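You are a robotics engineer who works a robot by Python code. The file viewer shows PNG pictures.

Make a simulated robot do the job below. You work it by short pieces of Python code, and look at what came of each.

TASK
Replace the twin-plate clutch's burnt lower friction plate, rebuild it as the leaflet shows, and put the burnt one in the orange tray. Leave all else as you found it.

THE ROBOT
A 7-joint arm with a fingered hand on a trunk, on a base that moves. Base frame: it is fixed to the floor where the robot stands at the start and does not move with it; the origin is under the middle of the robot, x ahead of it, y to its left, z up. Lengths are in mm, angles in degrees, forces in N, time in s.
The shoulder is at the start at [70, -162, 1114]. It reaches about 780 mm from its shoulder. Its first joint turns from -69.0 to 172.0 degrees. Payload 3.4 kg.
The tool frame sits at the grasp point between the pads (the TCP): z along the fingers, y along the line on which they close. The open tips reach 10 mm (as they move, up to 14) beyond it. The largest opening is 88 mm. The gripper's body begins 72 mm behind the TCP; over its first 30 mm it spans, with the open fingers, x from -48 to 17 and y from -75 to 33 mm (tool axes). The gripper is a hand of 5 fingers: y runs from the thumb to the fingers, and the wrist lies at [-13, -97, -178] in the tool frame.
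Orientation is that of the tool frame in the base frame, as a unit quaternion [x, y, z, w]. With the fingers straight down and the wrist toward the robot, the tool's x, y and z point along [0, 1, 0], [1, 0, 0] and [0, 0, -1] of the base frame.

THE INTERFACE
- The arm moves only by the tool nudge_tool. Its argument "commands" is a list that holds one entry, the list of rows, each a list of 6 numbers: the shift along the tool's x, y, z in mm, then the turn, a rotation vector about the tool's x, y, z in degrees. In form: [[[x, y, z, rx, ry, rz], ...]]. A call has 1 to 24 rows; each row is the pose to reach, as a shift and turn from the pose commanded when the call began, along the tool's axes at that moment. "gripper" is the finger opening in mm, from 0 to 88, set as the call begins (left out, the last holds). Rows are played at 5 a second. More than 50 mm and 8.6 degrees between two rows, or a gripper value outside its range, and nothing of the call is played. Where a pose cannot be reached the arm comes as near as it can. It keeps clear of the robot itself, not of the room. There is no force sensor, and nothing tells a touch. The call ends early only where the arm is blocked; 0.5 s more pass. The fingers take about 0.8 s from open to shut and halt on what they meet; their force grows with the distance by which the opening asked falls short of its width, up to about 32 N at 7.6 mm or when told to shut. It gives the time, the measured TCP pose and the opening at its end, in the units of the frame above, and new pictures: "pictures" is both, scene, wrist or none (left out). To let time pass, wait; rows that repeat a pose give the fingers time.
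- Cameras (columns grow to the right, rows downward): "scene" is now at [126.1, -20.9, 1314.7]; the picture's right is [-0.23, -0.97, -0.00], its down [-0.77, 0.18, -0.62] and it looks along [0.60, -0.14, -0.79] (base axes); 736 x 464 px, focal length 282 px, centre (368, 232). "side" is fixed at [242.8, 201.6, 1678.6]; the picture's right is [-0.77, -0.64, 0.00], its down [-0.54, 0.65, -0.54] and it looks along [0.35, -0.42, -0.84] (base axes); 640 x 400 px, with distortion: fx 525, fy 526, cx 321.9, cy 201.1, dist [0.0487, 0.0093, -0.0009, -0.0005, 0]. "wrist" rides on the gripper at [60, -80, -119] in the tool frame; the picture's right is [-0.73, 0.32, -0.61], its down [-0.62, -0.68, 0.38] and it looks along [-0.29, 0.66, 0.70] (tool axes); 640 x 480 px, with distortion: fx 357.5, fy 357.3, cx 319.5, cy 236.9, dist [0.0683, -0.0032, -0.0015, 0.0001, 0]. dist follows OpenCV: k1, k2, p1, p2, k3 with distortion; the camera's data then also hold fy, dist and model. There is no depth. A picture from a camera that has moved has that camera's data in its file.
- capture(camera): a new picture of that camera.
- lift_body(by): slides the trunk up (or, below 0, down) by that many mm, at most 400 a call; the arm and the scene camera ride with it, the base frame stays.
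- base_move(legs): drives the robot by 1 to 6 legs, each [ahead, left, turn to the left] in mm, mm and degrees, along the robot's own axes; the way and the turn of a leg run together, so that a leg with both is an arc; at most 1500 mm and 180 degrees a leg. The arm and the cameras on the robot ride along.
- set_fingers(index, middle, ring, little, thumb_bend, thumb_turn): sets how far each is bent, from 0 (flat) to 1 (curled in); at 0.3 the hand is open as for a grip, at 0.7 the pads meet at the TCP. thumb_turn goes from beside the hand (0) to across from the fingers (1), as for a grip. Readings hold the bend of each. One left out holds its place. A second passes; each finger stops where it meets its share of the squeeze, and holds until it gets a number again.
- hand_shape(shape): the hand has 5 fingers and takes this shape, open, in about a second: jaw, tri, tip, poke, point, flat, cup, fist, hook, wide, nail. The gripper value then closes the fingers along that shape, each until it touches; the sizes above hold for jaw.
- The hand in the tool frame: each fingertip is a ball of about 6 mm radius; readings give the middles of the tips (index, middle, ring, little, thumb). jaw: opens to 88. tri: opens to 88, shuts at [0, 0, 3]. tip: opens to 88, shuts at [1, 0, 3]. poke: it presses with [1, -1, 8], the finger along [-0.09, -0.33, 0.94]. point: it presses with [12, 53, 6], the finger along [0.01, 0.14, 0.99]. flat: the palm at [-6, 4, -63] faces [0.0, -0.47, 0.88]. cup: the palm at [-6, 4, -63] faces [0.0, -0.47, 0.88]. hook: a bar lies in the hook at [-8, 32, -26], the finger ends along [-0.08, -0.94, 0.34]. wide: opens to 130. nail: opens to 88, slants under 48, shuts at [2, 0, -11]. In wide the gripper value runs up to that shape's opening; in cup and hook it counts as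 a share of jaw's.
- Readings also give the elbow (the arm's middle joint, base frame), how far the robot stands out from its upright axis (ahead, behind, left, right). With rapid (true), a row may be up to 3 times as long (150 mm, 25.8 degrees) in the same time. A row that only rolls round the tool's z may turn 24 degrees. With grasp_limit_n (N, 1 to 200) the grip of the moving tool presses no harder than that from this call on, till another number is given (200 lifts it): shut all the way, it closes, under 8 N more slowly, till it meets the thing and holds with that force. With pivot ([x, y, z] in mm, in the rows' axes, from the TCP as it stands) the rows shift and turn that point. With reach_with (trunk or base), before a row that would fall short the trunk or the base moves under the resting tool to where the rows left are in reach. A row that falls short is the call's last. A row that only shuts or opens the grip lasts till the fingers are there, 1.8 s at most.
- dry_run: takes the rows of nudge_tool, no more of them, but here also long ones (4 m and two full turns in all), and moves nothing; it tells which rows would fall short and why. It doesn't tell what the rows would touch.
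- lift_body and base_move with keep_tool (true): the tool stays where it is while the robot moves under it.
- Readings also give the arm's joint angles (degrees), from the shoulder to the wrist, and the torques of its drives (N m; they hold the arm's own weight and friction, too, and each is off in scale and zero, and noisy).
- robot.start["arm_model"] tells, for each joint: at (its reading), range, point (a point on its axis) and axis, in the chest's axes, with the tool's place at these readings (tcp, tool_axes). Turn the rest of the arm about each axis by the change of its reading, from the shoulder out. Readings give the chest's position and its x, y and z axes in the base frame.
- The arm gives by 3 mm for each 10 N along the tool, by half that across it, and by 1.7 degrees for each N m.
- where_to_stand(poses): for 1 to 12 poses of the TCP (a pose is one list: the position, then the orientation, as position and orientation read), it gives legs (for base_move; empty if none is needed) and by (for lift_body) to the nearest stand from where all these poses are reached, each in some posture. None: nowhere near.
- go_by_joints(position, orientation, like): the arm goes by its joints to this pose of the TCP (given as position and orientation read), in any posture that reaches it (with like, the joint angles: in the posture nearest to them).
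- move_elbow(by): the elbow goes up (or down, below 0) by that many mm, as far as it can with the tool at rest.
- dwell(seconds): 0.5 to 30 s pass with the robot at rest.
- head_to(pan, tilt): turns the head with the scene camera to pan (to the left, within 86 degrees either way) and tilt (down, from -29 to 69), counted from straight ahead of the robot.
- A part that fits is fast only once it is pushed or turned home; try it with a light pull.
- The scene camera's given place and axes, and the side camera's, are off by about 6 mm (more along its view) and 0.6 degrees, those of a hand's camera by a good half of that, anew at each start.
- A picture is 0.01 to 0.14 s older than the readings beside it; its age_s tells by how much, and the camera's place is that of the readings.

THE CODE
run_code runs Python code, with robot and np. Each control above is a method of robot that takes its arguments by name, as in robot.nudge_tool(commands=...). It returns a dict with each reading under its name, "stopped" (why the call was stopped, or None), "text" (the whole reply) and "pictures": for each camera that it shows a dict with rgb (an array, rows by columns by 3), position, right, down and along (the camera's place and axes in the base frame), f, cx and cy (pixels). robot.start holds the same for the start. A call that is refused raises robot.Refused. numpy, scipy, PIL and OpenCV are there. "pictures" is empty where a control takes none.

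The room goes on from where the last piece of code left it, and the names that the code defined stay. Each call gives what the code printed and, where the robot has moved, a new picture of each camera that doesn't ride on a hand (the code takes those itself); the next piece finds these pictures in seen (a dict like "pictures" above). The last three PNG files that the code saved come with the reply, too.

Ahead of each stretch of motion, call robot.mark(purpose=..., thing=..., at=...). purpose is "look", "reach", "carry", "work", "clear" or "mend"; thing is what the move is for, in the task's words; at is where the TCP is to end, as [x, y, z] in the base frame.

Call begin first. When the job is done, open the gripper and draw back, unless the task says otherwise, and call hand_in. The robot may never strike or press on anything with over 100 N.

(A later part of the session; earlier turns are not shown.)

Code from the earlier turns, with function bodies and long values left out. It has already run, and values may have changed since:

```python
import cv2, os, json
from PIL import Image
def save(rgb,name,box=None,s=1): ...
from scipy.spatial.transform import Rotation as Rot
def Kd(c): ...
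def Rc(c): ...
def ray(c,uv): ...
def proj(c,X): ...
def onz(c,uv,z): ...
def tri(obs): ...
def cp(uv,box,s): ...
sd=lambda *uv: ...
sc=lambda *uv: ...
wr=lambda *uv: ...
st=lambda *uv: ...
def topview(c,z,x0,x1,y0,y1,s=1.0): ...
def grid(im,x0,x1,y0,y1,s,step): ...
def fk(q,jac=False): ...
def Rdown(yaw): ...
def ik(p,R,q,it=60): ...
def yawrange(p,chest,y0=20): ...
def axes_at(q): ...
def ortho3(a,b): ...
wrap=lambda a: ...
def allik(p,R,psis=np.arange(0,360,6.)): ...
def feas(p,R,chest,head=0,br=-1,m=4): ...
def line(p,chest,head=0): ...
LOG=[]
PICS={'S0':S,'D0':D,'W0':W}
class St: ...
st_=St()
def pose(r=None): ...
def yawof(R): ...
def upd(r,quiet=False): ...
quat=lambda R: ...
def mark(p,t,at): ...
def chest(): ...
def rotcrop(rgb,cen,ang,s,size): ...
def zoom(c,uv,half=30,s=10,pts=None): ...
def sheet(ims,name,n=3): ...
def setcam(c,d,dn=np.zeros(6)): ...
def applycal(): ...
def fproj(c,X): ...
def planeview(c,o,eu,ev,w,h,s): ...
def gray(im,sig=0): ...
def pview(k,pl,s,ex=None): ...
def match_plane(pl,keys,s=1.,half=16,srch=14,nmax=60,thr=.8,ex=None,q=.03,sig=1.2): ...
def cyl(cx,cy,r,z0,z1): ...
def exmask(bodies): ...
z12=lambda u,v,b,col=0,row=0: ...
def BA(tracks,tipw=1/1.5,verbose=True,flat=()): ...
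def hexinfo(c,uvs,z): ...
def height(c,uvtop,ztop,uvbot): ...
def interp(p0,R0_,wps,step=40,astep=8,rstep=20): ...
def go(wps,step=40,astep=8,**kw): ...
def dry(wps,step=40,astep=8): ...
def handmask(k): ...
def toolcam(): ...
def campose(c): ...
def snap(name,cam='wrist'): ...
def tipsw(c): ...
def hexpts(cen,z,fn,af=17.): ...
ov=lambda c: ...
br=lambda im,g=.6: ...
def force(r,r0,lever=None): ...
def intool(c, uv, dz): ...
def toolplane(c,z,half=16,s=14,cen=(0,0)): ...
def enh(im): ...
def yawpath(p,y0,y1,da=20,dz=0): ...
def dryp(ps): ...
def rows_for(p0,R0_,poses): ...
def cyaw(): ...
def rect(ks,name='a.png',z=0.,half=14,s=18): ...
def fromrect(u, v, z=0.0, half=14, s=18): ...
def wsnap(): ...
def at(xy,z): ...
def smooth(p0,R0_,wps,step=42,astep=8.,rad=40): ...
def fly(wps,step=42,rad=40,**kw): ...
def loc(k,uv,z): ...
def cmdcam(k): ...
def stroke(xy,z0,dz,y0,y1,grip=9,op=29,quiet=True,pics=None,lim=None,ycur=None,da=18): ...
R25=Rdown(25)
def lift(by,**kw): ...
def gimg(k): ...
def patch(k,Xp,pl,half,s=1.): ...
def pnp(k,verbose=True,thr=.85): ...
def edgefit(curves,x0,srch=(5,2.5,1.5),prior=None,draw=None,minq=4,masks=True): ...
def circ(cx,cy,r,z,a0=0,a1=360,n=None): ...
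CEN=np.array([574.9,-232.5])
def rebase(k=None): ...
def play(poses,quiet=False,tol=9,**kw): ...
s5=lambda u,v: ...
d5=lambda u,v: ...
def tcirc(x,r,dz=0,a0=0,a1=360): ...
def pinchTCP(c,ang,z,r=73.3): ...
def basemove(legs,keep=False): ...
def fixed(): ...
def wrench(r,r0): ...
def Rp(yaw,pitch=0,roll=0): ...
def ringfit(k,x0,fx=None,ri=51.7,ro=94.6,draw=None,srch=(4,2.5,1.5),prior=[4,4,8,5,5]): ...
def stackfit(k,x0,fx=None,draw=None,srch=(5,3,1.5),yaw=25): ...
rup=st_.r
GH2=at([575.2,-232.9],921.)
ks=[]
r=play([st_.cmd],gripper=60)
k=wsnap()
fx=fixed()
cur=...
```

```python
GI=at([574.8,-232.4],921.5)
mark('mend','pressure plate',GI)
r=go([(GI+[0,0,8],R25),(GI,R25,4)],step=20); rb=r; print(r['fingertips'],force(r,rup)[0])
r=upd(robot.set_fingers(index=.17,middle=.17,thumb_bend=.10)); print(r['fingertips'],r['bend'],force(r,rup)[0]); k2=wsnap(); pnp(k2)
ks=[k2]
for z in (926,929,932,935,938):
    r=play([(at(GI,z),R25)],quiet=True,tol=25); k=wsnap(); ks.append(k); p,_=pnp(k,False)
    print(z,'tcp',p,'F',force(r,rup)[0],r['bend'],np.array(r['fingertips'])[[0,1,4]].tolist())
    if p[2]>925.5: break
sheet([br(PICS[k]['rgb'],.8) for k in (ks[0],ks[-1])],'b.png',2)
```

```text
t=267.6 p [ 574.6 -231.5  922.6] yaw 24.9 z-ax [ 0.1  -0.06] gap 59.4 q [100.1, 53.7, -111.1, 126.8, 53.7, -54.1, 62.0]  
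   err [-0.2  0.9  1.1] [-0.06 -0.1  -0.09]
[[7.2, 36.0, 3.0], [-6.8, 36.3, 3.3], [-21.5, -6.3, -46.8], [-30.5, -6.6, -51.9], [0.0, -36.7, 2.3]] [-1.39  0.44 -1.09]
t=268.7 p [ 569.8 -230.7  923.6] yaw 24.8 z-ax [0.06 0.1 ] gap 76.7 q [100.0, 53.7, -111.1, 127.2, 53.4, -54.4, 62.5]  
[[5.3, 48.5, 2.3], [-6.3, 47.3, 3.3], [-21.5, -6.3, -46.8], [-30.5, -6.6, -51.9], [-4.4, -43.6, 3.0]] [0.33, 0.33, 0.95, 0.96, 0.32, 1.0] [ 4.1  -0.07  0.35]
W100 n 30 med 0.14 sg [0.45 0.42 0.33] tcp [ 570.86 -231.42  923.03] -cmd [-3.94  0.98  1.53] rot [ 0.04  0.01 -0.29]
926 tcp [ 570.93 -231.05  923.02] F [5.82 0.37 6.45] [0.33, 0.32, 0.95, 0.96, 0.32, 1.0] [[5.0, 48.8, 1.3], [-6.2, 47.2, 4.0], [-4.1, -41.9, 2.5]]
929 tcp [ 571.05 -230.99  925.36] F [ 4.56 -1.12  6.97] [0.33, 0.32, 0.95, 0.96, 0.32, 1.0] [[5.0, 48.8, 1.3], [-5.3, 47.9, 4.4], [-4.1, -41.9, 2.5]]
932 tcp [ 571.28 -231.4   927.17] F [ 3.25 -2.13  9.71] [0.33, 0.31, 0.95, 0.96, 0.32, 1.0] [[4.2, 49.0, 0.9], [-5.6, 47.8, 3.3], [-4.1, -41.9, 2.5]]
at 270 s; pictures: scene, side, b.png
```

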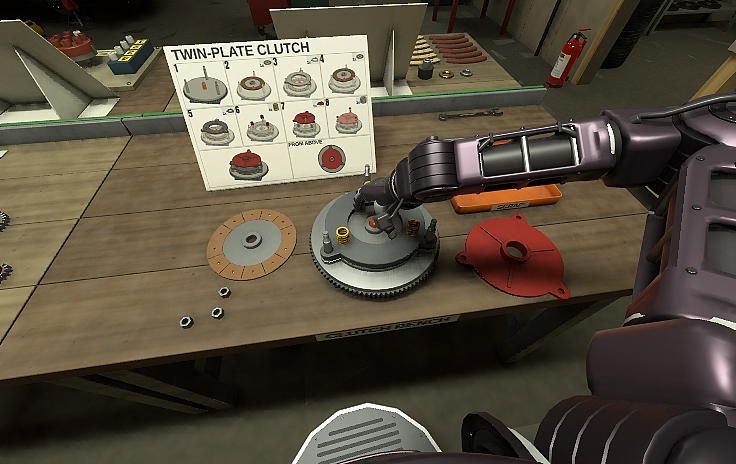

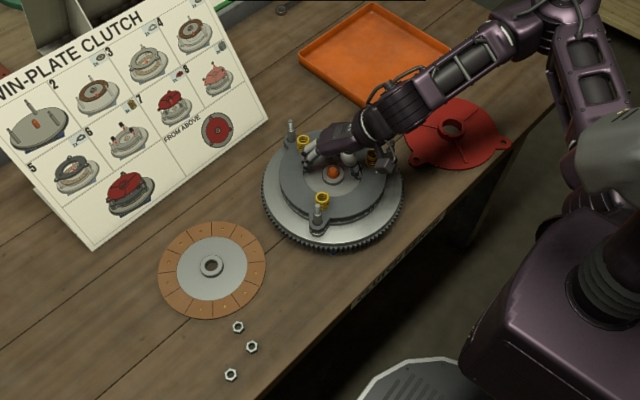

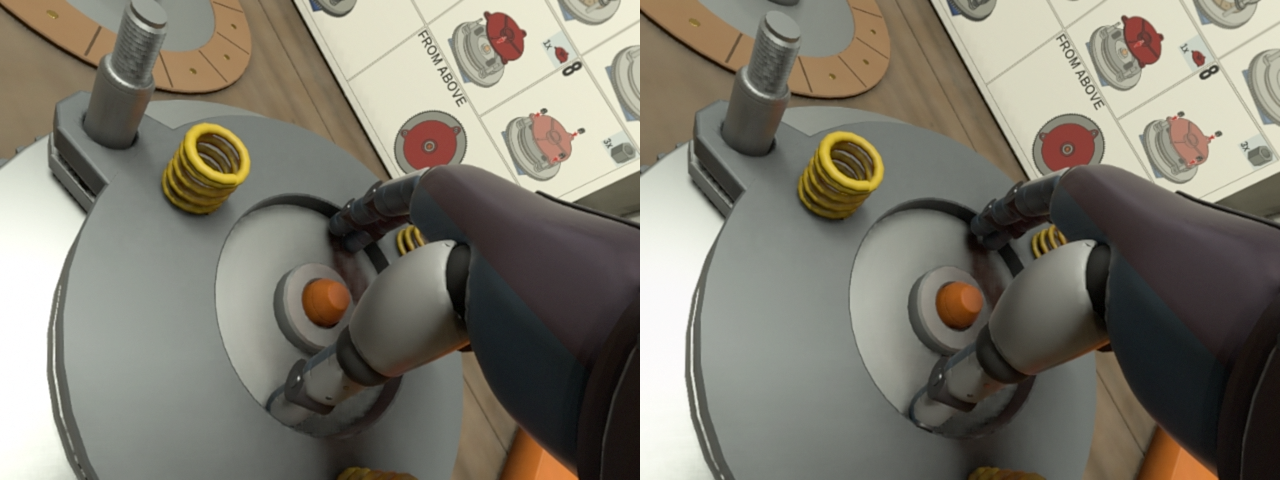

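```python
k=wsnap(); fx=fixed()
print(k,fx)
import inspect
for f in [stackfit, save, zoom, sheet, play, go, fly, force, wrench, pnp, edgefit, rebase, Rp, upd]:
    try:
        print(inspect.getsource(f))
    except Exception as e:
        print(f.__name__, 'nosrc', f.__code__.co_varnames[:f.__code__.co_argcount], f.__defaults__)
print(st_.r['text'])
```

```text
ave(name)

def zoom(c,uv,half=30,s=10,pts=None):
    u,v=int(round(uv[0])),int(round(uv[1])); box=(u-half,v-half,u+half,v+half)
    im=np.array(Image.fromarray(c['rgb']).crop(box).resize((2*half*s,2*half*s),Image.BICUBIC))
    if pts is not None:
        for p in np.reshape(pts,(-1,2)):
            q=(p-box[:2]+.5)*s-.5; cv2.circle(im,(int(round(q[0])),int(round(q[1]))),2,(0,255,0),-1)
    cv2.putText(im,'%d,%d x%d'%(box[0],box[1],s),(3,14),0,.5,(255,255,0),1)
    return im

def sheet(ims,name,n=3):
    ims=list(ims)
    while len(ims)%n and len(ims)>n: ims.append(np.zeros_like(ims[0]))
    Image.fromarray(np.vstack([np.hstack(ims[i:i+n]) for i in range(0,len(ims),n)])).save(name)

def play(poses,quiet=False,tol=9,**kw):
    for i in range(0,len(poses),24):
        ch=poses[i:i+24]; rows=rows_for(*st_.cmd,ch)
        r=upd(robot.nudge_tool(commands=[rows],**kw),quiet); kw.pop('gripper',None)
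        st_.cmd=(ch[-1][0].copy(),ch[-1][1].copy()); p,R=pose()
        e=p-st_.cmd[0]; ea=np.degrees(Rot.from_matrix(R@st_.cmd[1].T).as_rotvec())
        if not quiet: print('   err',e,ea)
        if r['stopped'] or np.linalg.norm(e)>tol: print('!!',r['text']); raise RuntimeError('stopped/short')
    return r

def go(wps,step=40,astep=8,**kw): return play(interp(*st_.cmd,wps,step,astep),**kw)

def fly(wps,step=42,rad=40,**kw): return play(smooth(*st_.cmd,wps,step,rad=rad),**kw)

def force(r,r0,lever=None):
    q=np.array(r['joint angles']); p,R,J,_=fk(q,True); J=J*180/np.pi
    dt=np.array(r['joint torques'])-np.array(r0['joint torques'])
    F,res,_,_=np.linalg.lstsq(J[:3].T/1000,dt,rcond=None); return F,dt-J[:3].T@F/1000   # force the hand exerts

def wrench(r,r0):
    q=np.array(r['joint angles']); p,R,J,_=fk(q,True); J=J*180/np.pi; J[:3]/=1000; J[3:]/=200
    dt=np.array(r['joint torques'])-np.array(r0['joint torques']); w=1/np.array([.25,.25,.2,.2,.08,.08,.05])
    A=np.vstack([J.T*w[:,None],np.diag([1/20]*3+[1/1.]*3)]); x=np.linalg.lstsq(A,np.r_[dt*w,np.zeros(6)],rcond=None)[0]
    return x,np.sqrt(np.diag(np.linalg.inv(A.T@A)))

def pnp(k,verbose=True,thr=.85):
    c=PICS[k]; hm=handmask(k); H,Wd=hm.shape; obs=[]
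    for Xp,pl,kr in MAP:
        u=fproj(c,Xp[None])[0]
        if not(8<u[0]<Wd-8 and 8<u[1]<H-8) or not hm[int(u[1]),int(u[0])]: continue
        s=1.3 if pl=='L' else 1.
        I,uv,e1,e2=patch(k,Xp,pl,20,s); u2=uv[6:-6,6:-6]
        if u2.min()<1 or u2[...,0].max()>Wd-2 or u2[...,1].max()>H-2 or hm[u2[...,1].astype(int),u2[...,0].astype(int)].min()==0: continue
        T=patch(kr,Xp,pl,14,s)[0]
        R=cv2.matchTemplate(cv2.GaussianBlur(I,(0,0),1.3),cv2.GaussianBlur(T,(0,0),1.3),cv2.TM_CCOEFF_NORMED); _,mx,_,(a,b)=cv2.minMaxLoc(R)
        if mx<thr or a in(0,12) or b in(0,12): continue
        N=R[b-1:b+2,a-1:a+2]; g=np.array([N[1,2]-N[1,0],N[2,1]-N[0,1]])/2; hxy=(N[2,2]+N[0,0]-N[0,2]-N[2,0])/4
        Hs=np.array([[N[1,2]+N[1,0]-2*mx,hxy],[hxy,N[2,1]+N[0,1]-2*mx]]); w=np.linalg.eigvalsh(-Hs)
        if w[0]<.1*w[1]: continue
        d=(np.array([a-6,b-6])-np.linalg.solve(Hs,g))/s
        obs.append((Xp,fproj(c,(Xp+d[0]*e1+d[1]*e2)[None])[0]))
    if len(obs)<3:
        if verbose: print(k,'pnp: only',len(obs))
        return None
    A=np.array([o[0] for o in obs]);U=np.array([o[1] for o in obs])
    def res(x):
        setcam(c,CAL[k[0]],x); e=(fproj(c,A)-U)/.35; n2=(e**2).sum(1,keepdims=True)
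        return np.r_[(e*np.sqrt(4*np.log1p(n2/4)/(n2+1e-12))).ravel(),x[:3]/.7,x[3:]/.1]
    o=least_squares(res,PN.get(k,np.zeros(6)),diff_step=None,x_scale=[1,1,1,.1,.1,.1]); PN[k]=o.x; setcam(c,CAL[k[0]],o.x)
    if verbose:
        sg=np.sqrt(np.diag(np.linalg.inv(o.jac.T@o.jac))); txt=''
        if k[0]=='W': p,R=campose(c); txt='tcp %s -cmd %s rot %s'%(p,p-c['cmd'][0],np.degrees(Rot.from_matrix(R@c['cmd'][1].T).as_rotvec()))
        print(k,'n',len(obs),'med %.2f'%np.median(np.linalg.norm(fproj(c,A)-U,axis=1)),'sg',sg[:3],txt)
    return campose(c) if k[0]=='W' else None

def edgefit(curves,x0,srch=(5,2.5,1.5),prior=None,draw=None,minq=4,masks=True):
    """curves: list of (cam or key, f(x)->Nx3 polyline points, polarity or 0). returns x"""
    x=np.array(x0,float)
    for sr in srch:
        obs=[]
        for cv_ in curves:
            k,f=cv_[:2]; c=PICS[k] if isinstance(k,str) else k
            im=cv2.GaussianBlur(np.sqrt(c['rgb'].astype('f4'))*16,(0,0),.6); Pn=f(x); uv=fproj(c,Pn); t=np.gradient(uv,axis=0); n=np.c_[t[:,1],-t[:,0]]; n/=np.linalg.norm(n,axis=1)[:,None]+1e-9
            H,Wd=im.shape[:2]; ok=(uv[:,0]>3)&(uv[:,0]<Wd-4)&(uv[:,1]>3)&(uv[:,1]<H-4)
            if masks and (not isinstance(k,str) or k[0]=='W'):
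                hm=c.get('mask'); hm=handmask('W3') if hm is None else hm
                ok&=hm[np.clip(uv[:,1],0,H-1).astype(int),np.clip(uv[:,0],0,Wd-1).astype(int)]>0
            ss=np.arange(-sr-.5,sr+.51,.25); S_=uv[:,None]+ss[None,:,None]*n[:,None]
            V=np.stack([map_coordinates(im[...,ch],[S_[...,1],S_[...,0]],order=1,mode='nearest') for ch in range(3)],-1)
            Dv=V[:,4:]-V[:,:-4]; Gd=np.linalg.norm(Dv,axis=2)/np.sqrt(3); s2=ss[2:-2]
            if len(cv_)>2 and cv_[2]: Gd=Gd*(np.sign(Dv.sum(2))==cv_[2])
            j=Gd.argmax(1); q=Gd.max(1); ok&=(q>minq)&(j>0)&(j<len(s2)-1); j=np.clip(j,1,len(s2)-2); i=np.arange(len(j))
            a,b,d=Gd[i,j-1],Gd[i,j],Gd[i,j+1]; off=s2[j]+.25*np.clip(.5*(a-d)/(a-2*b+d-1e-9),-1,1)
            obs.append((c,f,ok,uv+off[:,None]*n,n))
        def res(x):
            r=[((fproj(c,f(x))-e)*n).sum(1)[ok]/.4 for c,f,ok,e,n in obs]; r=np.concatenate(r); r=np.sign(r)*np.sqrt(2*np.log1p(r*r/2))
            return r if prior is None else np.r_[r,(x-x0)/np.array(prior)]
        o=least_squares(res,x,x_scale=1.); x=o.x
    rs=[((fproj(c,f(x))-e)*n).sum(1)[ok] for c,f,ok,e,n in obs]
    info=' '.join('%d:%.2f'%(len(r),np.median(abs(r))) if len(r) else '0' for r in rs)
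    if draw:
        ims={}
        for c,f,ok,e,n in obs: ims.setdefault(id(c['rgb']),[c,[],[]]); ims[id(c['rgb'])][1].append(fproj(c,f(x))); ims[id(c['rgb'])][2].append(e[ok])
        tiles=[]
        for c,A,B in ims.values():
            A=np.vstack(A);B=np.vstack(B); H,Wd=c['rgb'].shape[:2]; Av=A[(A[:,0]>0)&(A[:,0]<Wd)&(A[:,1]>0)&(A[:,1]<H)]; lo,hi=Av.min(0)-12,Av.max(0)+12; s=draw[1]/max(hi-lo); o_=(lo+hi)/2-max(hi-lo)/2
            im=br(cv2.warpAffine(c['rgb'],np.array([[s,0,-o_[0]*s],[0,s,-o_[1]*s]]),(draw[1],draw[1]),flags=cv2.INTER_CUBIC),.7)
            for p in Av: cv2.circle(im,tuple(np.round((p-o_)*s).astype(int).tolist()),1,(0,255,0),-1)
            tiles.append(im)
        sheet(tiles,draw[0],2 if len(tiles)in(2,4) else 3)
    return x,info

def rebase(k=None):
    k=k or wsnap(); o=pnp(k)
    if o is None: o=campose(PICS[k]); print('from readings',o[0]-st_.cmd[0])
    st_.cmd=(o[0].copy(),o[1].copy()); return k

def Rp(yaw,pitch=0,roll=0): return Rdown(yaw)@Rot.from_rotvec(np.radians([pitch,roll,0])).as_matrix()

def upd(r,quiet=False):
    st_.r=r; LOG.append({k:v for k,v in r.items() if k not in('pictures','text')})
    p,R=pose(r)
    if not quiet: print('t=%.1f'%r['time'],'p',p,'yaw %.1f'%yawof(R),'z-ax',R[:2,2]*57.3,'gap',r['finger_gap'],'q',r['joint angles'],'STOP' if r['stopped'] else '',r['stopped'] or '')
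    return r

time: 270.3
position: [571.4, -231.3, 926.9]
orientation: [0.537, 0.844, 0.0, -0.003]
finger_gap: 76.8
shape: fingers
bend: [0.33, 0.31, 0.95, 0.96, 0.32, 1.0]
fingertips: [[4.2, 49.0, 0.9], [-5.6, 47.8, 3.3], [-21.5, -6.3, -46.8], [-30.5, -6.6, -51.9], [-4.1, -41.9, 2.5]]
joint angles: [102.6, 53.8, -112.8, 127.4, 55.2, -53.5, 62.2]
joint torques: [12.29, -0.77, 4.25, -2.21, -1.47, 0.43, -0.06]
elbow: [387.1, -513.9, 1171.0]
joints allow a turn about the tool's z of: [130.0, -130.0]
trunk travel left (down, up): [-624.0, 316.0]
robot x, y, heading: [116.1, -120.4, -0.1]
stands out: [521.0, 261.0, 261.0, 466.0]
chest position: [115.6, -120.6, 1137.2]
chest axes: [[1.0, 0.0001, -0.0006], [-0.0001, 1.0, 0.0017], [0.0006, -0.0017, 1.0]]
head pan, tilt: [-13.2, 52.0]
at 270 s; pictures: none, as the robot has not moved
```

```python
print(k,fx)
Image.fromarray(PICS[k]['rgb']).resize((1280,960),Image.BICUBIC).save('w.png')
c=PICS[fx[0]]; u=fproj(c,np.array([[575,-232,925.]]))[0]; a=zoom(c,u,60,6)
c=PICS[fx[1]]; u=fproj(c,np.array([[575,-232,925.]]))[0]; b=zoom(c,u,90,4)
sheet([a,b],'f.png',2)
```

```text
W104 ('S16', 'D16')
at 270 s; pictures: w.png, f.png
```

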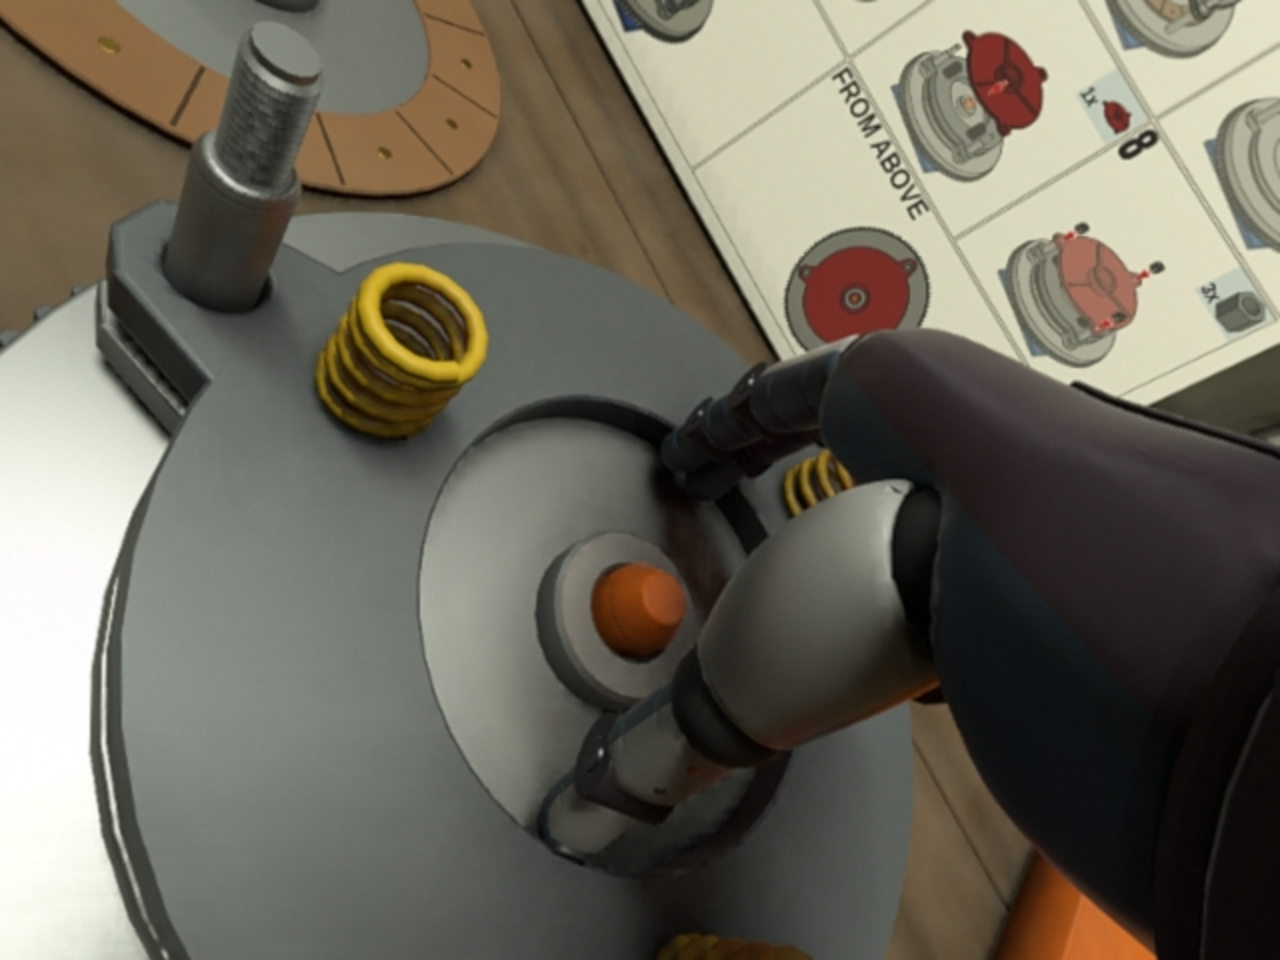

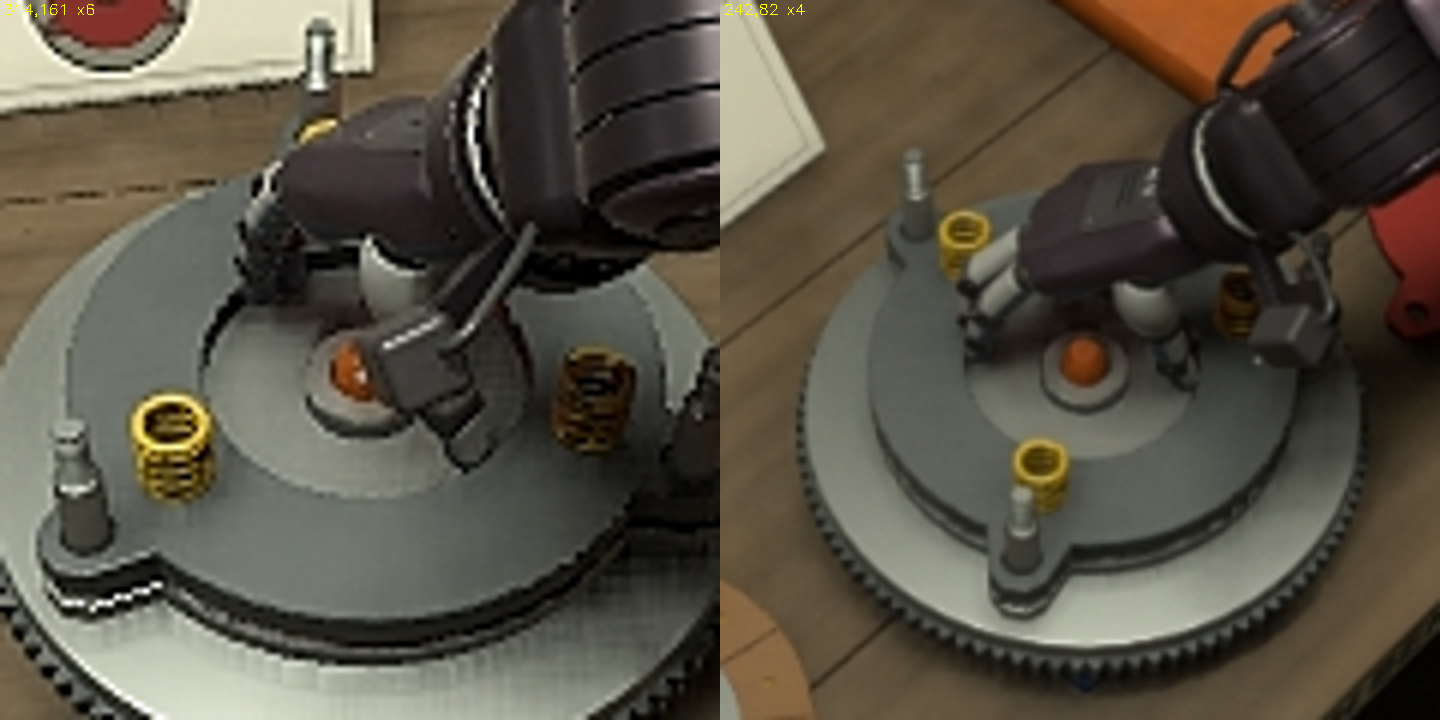

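```python
for kk in ['W99','W100','W101','W102','W103','W104']:
    try:
        pnp(kk); print(kk, PICS[kk]['cmd'][0], stackfit(kk,[575,-232.5,926,0,0]))
    except Exception as e: print(kk,e)
print(stackfit(k,[575,-232.5,926,0,0],fx,draw=('fit.png',500)))
for L in LOG[-8:]:
    print(L['time'],L['position'],L.get('bend'),L.get('fingertips')[:2],L.get('fingertips')[4],np.round(wrench(L,rup)[0],1))
```

```text
W99 n 41 med 0.15 sg [0.43 0.35 0.24] tcp [ 574.52 -232.07  948.07] -cmd [-0.38  0.43  0.07] rot [ 0.01  0.11 -0.11]
W99 [ 574.9 -232.5  948. ] (array([ 575.7 , -232.08,  922.21,    1.39,   -0.78]), '28:0.12 11:0.42 6:0.28')
W100 n 29 med 0.14 sg [0.45 0.42 0.33] tcp [ 571.11 -231.43  922.85] -cmd [-3.69  0.97  1.35] rot [ 0.04 -0.01 -0.28]
W100 [ 574.8 -232.4  921.5] (array([ 573.98, -232.6 ,  927.44,   -0.96,    0.21]), '23:0.27 12:0.31 5:0.19')
W101 n 29 med 0.16 sg [0.45 0.42 0.33] tcp [ 571.09 -231.04  922.89] -cmd [-3.71  1.36 -3.11] rot [ 0.18  0.06 -0.27]
W101 [ 574.8 -232.4  926. ] (array([ 574.09, -232.2 ,  927.36,   -1.12,    0.16]), '23:0.27 12:0.18 6:0.57')
W102 n 31 med 0.14 sg [0.44 0.41 0.3 ] tcp [ 571.12 -230.98  925.29] -cmd [-3.68  1.42 -3.71] rot [ 0.18  0.15 -0.13]
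W102 [ 574.8 -232.4  929. ] (array([ 576.5 , -231.55,  922.16,    1.25,   -0.56]), '24:0.16 10:0.37 7:0.20')
W103 n 32 med 0.13 sg [0.44 0.41 0.3 ] tcp [ 571.28 -231.4   927.17] -cmd [-3.52  1.   -4.83] rot [ 0.2   0.29 -0.03]
W103 [ 574.8 -232.4  932. ] (array([ 574.19, -232.56,  926.89,   -0.87,    0.16]), '24:0.28 10:0.15 5:0.39')
W104 n 32 med 0.13 sg [0.44 0.4  0.29] tcp [ 571.29 -231.4   927.16] -cmd [-3.51  1.   -4.84] rot [ 0.2   0.28 -0.03]
W104 [ 574.8 -232.4  932. ] (array([ 574.2 , -232.54,  926.85,   -0.85,    0.2 ]), '24:0.26 9:0.18 5:0.43')
(array([ 574.28, -232.52,  926.64,   -0.73,    0.19]), '24:0.23 9:0.13 6:0.53 16:0.20 16:0.20')
264.6 [579.9, -232.4, 930.8] [0.72, 0.71, 1.0, 1.0, 0.65, 1.0] [[4.1, 6.1, 0.6], [-7.3, 7.2, -0.4]] [-5.0, 2.9, -6.2] [-12.6   3.3  -1.6   0.3   0.1   0.2]
265.5 [574.8, -232.1, 948.2] [0.71, 0.71, 0.97, 0.98, 0.67, 1.0] [[7.3, 2.9, 3.0], [-7.4, 4.3, 3.4]] [-1.2, -5.3, -0.2] [-1.2 -0.5  2.2 -0.2  0.2 -0. ]
266.5 [574.9, -232.2, 948.3] [0.43, 0.42, 0.95, 0.96, 0.44, 0.99] [[7.2, 36.0, 3.0], [-6.8, 36.3, 3.3]] [0.0, -36.7, 2.3] [-0.2  0.3  0.9 -0.2  0.2 -0. ]
267.6 [574.6, -231.5, 922.6] [0.43, 0.42, 0.95, 0.96, 0.43, 0.99] [[7.2, 36.0, 3.0], [-6.8, 36.3, 3.3]] [0.0, -36.7, 2.3] [-2.3  1.5 -1.1 -0.4 -0.3 -0.4]
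268.7 [569.8, -230.7, 923.6] [0.33, 0.33, 0.95, 0.96, 0.32, 1.0] [[5.3, 48.5, 2.3], [-6.3, 47.3, 3.3]] [-4.4, -43.6, 3.0] [ 4.1 -0.7  0.2  0.2 -0.1  0.2]
269.4 [569.8, -230.8, 924.0] [0.33, 0.32, 0.95, 0.96, 0.32, 1.0] [[5.0, 48.8, 1.3], [-6.2, 47.2, 4.0]] [-4.1, -41.9, 2.5] [ 6.7  0.5  7.2 -0.2  0.5  0.1]
270.0 [570.6, -230.3, 925.2] [0.33, 0.32, 0.95, 0.96, 0.32, 1.0] [[5.0, 48.8, 1.3], [-5.3, 47.9, 4.4]] [-4.1, -41.9, 2.5] [ 5.4 -1.2  7.4 -0.1  0.4  0.2]
270.3 [571.4, -231.3, 926.9] [0.33, 0.31, 0.95, 0.96, 0.32, 1.0] [[4.2, 49.0, 0.9], [-5.6, 47.8, 3.3]] [-4.1, -41.9, 2.5] [ 3.3 -2.   9.5 -0.  -0.   0. ]
at 270 s; pictures: fit.png
```

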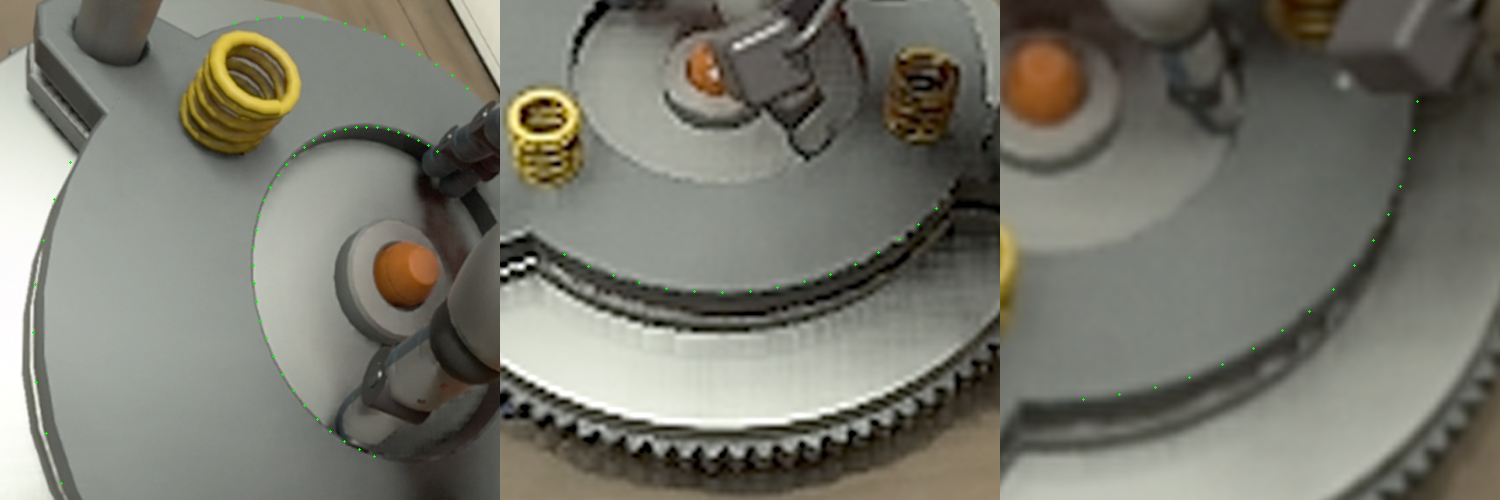

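```python
print([ (kk) for kk in PICS if kk[0] in 'DS'])
ds=[kk for kk in PICS if kk[0]=='D'][-4:]
tiles=[]
for kk in ds:
    c=PICS[kk]; u=fproj(c,np.array([[530,-150,930.]]))[0]; tiles.append(br(zoom(c,u,32,6),.7))
for kk in ds:
    c=PICS[kk]; u=fproj(c,np.array([[665,-240,935.]]))[0]; tiles.append(br(zoom(c,u,32,6),.7))
sheet(tiles,'f.png',4); print(ds)
tiles=[]
for kk in ['W99','W100','W102','W104']:
    c=PICS[kk]; u=fproj(c,np.array([[530.5,-137.9,922.]]))[0]; tiles.append(br(zoom(c,u,60,5),.7))
sheet(tiles,'g.png',2)
```

```text
['S0', 'D0', 'S1', 'S2', 'D2', 'S3', 'D3', 'S4', 'D4', 'S5', 'D5', 'S6', 'D6', 'S11', 'D11', 'S12', 'D12', 'S13', 'D13', 'S14', 'D14', 'S15', 'D15', 'S16', 'D16']
['D13', 'D14', 'D15', 'D16']
at 270 s; pictures: f.png, g.png
```

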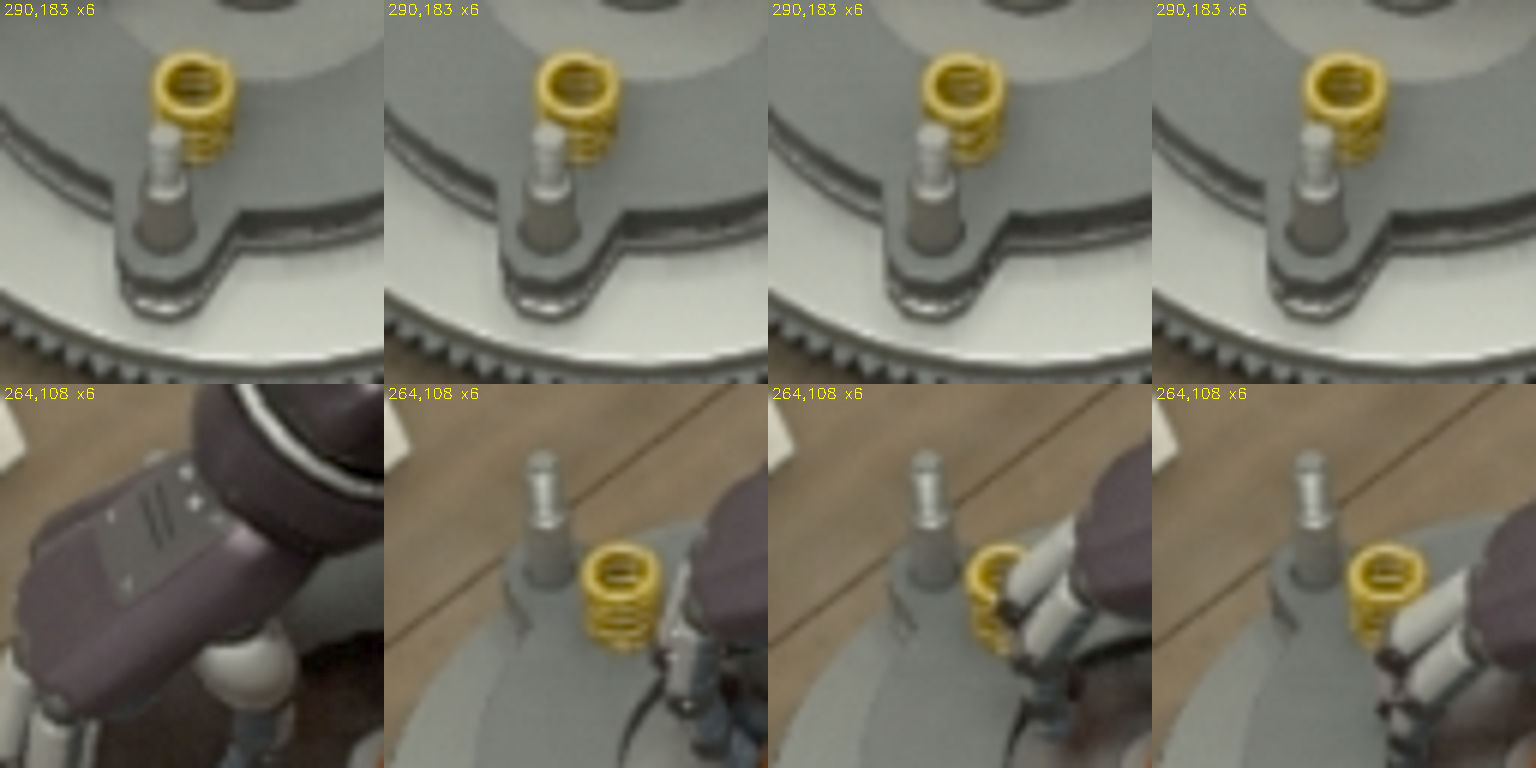

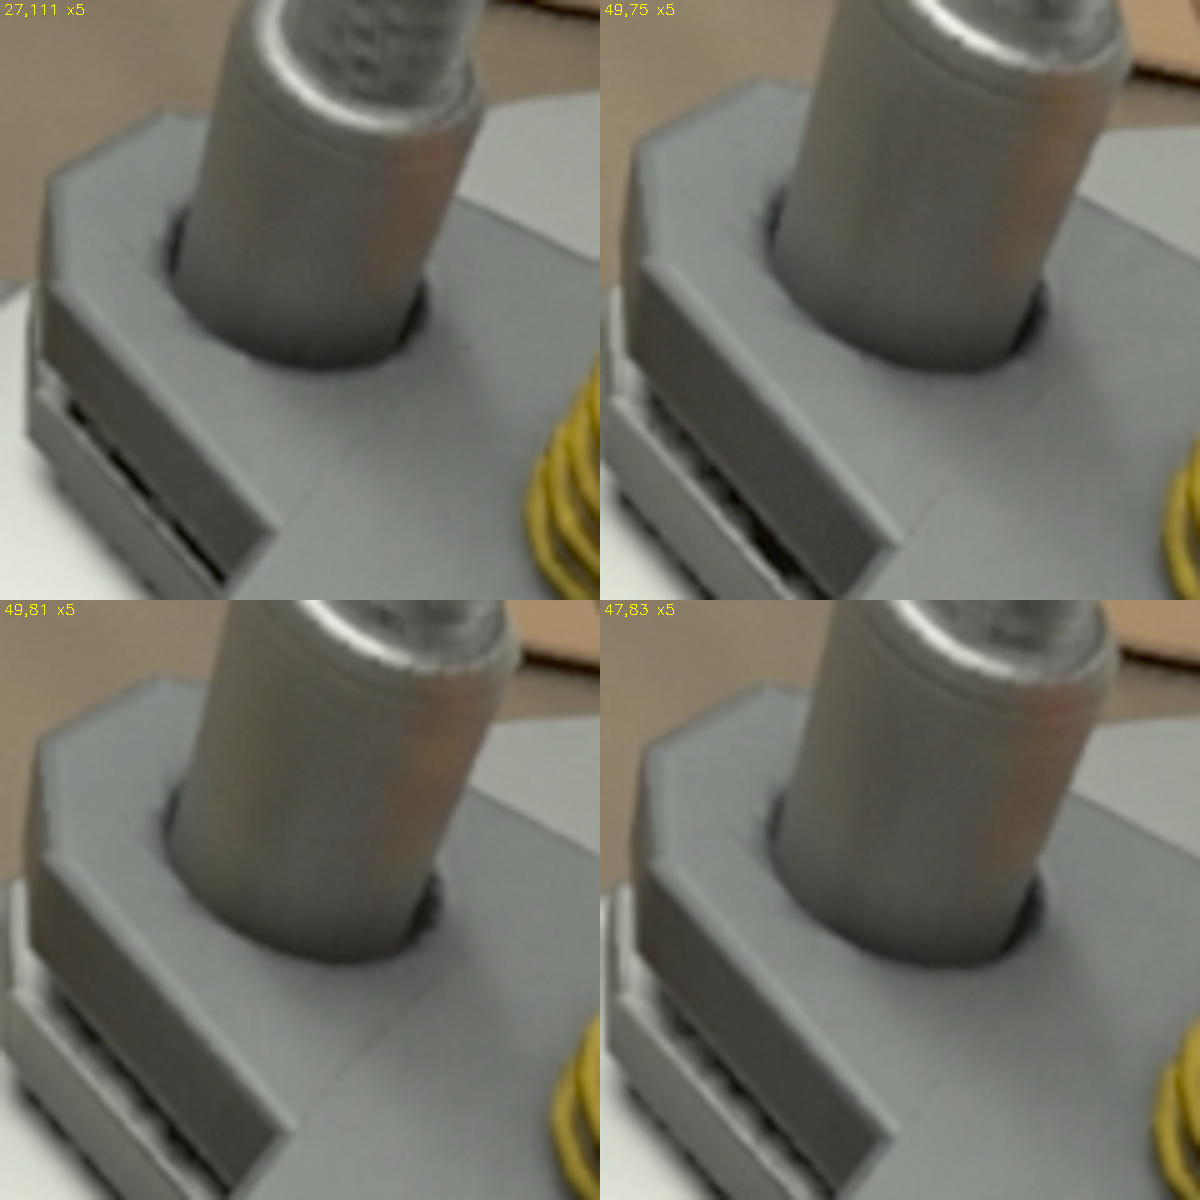

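```python
print(len(LOG))
for i,L in enumerate(LOG):
    if L['time']>222:
        R=Rot.from_quat(L['orientation']).as_matrix()
        print(i,L['time'],L['position'],'yaw%.0f'%yawof(R),np.round(R[:2,2]*57.3,1),L.get('shape'),L['finger_gap'],np.round(wrench(L,rup)[0],1))
print([(kk,np.round(PICS[kk]['cmd'][0],0).tolist()) for kk in PICS if kk[0]=='W' and int(kk[1:])>74])
```

```text
156
115 222.6 [575.1, -232.4, 970.1] yaw25 [ 0.1 -0.1] tri 75.3 [ 3.4  3.2 -3.1 -0.3  0.8  0.2]
116 223.7 [573.8, -233.4, 970.3] yaw25 [0. 0.] tri 44.8 [ 4.8  3.  -3.1 -0.3  0.9  0.2]
117 224.7 [574.8, -233.6, 975.8] yaw25 [-0.4 -0.2] tri 46.8 [ 5.6  5.5  3.1 -0.6  0.8 -0.1]
118 226.1 [575.0, -231.8, 1035.9] yaw25 [-0.2 -0.3] tri 46.6 [ 8.5  5.4  4.8 -0.7  1.5  0.2]
119 230.0 [485.8, -506.9, 879.9] yaw-5 [-0.2  0.2] tri 46.2 [10.3  3.2 -1.7 -0.3  1.2 -0.1]
120 230.9 [484.4, -505.1, 870.5] yaw-5 [ 0.7 -0.6] tri 46.2 [  9.1   2.3 -11.7   0.1   1.1   0.2]
121 232.3 [485.5, -503.2, 868.3] yaw-5 [ 0.2 -0.4] tri 75.5 [ 8.3  2.5 -5.8 -0.2  1.   0. ]
122 235.3 [574.7, -228.3, 962.6] yaw25 [-0.2 -0.4] tri 68.6 [ 1.3  1.4  0.2 -0.1  0.5  0.1]
123 236.2 [574.8, -233.3, 926.2] yaw25 [ 0.2 -0.3] tri 68.6 [-0.7  1.5 -1.  -0.1 -0.2 -0.1]
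124 237.3 [573.2, -233.1, 926.9] yaw25 [ 0.7 -0.2] fingers 76.8 [ 3.3 -0.2 -1.2  0.1 -0.1 -0. ]
125 238.6 [575.3, -233.3, 925.8] yaw25 [ 0.3 -0.3] fingers 74.5 [-1.4  1.1 -1.6 -0.  -0.3 -0.1]
126 239.3 [575.2, -231.5, 923.4] yaw25 [ 0.4 -0.4] fingers 74.5 [ 1.   0.8 -2.8  0.2 -0.2  0.1]
127 240.3 [573.1, -232.5, 924.1] yaw24 [ 0.4 -0.4] fingers 76.5 [ 3.8  2.3 -3.9  0.2 -0.5  0.2]
128 241.9 [576.9, -232.4, 934.5] yaw25 [ 0.3 -0.3] fingers 92.6 [-1.6  0.8 -1.6  0.1 -0.3 -0.1]
129 244.0 [618.0, -72.6, 1010.9] yaw55 [ 0.5 -0. ] tri 63.4 [ 1.  -1.3  4.1  0.1  0.6  0.5]
130 245.8 [617.6, -172.4, 1011.4] yaw55 [ 0.5 -0. ] tri 63.4 [ 1.5 -1.4  4.3  0.1  0.7  0.5]
131 246.8 [615.4, -172.7, 953.4] yaw55 [0.4 0. ] tri 63.4 [ 0.7 -0.7  3.9 -0.   0.5  0.3]
132 247.9 [618.0, -171.3, 924.4] yaw55 [-0.1  0.1] tri 63.4 [-0.7 -1.3  3.6  0.1  0.2  0.2]
133 249.3 [617.9, -171.2, 924.4] yaw55 [-0.   0.3] tri 27.5 [-0.9 -2.4  5.5  0.   0.5  0.2]
134 250.4 [617.7, -171.9, 929.0] yaw55 [-0.1  0.1] tri 31.0 [-3.8 -5.4 13.7  0.7 -0.   0.3]
135 251.4 [618.0, -172.3, 938.4] yaw55 [-1.7 -2.3] tri 26.7 [ 0.6 -1.1  4.4  0.   0.6  0.3]
136 252.9 [617.7, -172.2, 938.2] yaw55 [-1.7 -2.3] tri 28.5 [-0.7 -2.2  4.5  0.2  0.3  0.3]
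137 254.5 [574.1, -231.2, 950.7] yaw25 [0.4 0.2] tri 59.7 [ 1.2  1.5  1.1 -0.4  0.5 -0.1]
138 255.3 [573.7, -233.5, 932.9] yaw25 [ 0.3 -0. ] tri 59.7 [-1.4  0.7  0.6 -0.2 -0.2 -0.2]
139 256.6 [574.7, -230.7, 922.9] yaw25 [0.3 0.2] tri 59.5 [-2.9 -2.4 -1.4  0.  -0.1 -0.1]
140 257.4 [574.3, -231.2, 923.1] yaw25 [0. 0.] tri 50.1 [ 0.9  0.6 -4.4 -0.3  0.2 -0. ]
141 258.3 [573.6, -231.7, 921.9] yaw25 [0. 0.] tri 28.0 [ 2.1  1.8 -3.2 -0.4  0.3 -0.1]
142 260.0 [575.4, -232.2, 933.9] yaw25 [0. 0.] tri 18.0 [0. 0. 0. 0. 0. 0.]
143 260.8 [574.2, -231.9, 931.3] yaw25 [0. 0.] tri 46.0 [-1.  -0.6  1.6 -0.1  0.1  0. ]
144 261.7 [576.3, -230.8, 922.2] yaw25 [0.1 0.2] tri 47.3 [-0.7  0.2 -1.2 -0.2  0.1 -0.2]
145 262.3 [575.0, -231.4, 923.0] yaw25 [0.1 0.2] tri 39.0 [ 0.4  0.8 -3.7 -0.5  0.5 -0. ]
146 263.1 [575.1, -231.0, 923.0] yaw25 [0.2 0.3] tri 32.2 [-1.1  0.6 -6.4 -0.6  0.3 -0.2]
147 263.8 [576.9, -234.7, 923.5] yaw24 [-0.2 -0. ] tri 21.9 [-1.6  3.   3.5 -0.1 -0.1 -0.2]
148 264.6 [579.9, -232.4, 930.8] yaw25 [ 0.4 -0.1] tri 17.3 [-12.6   3.3  -1.6   0.3   0.1   0.2]
149 265.5 [574.8, -232.1, 948.2] yaw25 [-0.2 -0. ] tri 2.4 [-1.2 -0.5  2.2 -0.2  0.2 -0. ]
150 266.5 [574.9, -232.2, 948.3] yaw25 [-0.2 -0. ] tri 59.4 [-0.2  0.3  0.9 -0.2  0.2 -0. ]
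151 267.6 [574.6, -231.5, 922.6] yaw25 [ 0.1 -0.1] tri 59.4 [-2.3  1.5 -1.1 -0.4 -0.3 -0.4]
152 268.7 [569.8, -230.7, 923.6] yaw25 [0.1 0.1] fingers 76.7 [ 4.1 -0.7  0.2  0.2 -0.1  0.2]
153 269.4 [569.8, -230.8, 924.0] yaw25 [-0.1  0.2] fingers 76.7 [ 6.7  0.5  7.2 -0.2  0.5  0.1]
154 270.0 [570.6, -230.3, 925.2] yaw25 [-0.1  0.2] fingers 76.7 [ 5.4 -1.2  7.4 -0.1  0.4  0.2]
155 270.3 [571.4, -231.3, 926.9] yaw25 [-0.3  0.2] fingers 76.8 [ 3.3 -2.   9.5 -0.  -0.   0. ]
[('W75', [485.0, -505.0, 881.0]), ('W76', [485.0, -505.0, 864.0]), ('W77', [485.0, -505.0, 868.0]), ('W78', [575.0, -232.0, 965.0]), ('W79', [574.0, -232.0, 924.0]), ('W80', [574.0, -232.0, 924.0]), ('W81', [575.0, -232.0, 922.0]), ('W82', [575.0, -232.0, 922.0]), ('W83', [575.0, -232.0, 932.0]), ('W84', [617.0, -172.0, 955.0]), ('W85', [617.0, -172.0, 923.0]), ('W86', [617.0, -172.0, 923.0]), ('W87', [617.0, -172.0, 932.0]), ('W88', [618.0, -171.0, 937.0]), ('W89', [618.0, -171.0, 937.0]), ('W90', [575.0, -232.0, 932.0]), ('W91', [575.0, -232.0, 921.0]), ('W92', [576.0, -233.0, 919.0]), ('W93', [576.0, -233.0, 919.0]), ('W94', [576.0, -233.0, 934.0]), ('W95', [575.0, -233.0, 920.0]), ('W96', [575.0, -233.0, 918.0]), ('W97', [575.0, -233.0, 925.0]), ('W98', [574.0, -231.0, 928.0]), ('W99', [575.0, -232.0, 948.0]), ('W100', [575.0, -232.0, 922.0]), ('W101', [575.0, -232.0, 926.0]), ('W102', [575.0, -232.0, 929.0]), ('W103', [575.0, -232.0, 932.0]), ('W104', [575.0, -232.0, 932.0])]
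at 270 s; pictures: none, as the robot has not moved
```

```python
for i in list(range(131,137))+list(range(139,149)):
    L=LOG[i]; print(i,L['finger_gap'],L['bend'],L['fingertips'][0],L['fingertips'][1],L['fingertips'][4])
tiles=[]
for kk in ['W84','W85','W86','W87','W88','W89']:
    im=br(PICS[kk]['rgb'],.7)[120:440,180:500]; im=cv2.resize(im,(600,600),interpolation=cv2.INTER_CUBIC); cv2.putText(im,kk,(5,20),0,.7,(255,255,0),2); tiles.append(im)
sheet(tiles,'g.png',3)
```

```text
131 63.4 [0.41, 0.42, 0.95, 0.96, 0.42, 0.99] [7.7, 37.1, 4.2] [-7.4, 36.7, 2.8] [-0.3, -37.7, 3.5]
132 63.4 [0.41, 0.42, 0.95, 0.96, 0.42, 0.99] [7.7, 37.1, 4.2] [-7.4, 36.7, 2.8] [-0.3, -37.7, 3.5]
133 27.5 [0.54, 0.54, 0.98, 0.99, 0.55, 1.0] [8.0, 23.8, 3.9] [-7.8, 22.8, 3.4] [0.0, -25.3, 2.9]
134 31.0 [0.54, 0.54, 1.0, 1.0, 0.55, 1.0] [6.8, 23.1, 4.9] [-7.9, 24.2, 4.4] [0.0, -25.3, 2.9]
135 26.7 [0.56, 0.56, 0.97, 0.98, 0.58, 1.0] [7.0, 20.6, 4.6] [-6.7, 20.9, 4.1] [-0.3, -21.4, 3.5]
136 28.5 [0.56, 0.56, 0.95, 0.96, 0.57, 1.0] [7.0, 20.6, 4.6] [-6.7, 20.9, 4.1] [-0.3, -21.4, 3.5]
139 59.5 [0.43, 0.44, 0.95, 0.96, 0.43, 0.99] [6.8, 35.0, 4.0] [-6.5, 34.4, 2.6] [-0.5, -35.5, 3.2]
140 50.1 [0.47, 0.49, 0.97, 0.98, 0.46, 1.0] [7.2, 31.3, 3.5] [-6.6, 29.9, 3.0] [0.3, -29.7, 3.3]
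141 28.0 [0.56, 0.57, 1.0, 1.0, 0.55, 1.0] [7.0, 22.3, 2.7] [-7.5, 21.7, 2.2] [2.2, -22.1, 1.8]
142 18.0 [0.61, 0.63, 1.0, 1.0, 0.61, 1.0] [6.9, 16.4, 3.0] [-7.4, 14.0, 2.6] [-0.2, -15.3, 2.4]
143 46.0 [0.49, 0.48, 0.96, 0.98, 0.51, 1.0] [7.9, 30.1, 2.8] [-7.0, 29.9, 3.6] [0.4, -30.2, 2.1]
144 47.3 [0.48, 0.49, 0.95, 0.96, 0.49, 1.0] [7.9, 30.1, 2.8] [-7.1, 29.8, 3.4] [0.8, -31.1, 2.0]
145 39.0 [0.54, 0.55, 0.95, 0.96, 0.5, 1.0] [8.6, 23.9, 2.9] [-7.1, 23.4, 2.9] [-0.5, -28.2, 2.4]
146 32.2 [0.57, 0.57, 0.96, 0.97, 0.55, 1.0] [7.7, 20.0, 3.0] [-8.1, 20.6, 2.4] [-0.3, -24.8, 2.3]
147 21.9 [0.56, 0.62, 1.0, 1.0, 0.55, 1.0] [10.6, 20.2, 3.3] [-12.2, 16.5, 1.7] [-0.1, -22.4, 2.6]
148 17.3 [0.72, 0.71, 1.0, 1.0, 0.65, 1.0] [4.1, 6.1, 0.6] [-7.3, 7.2, -0.4] [-5.0, 2.9, -6.2]
at 270 s; pictures: g.png
```

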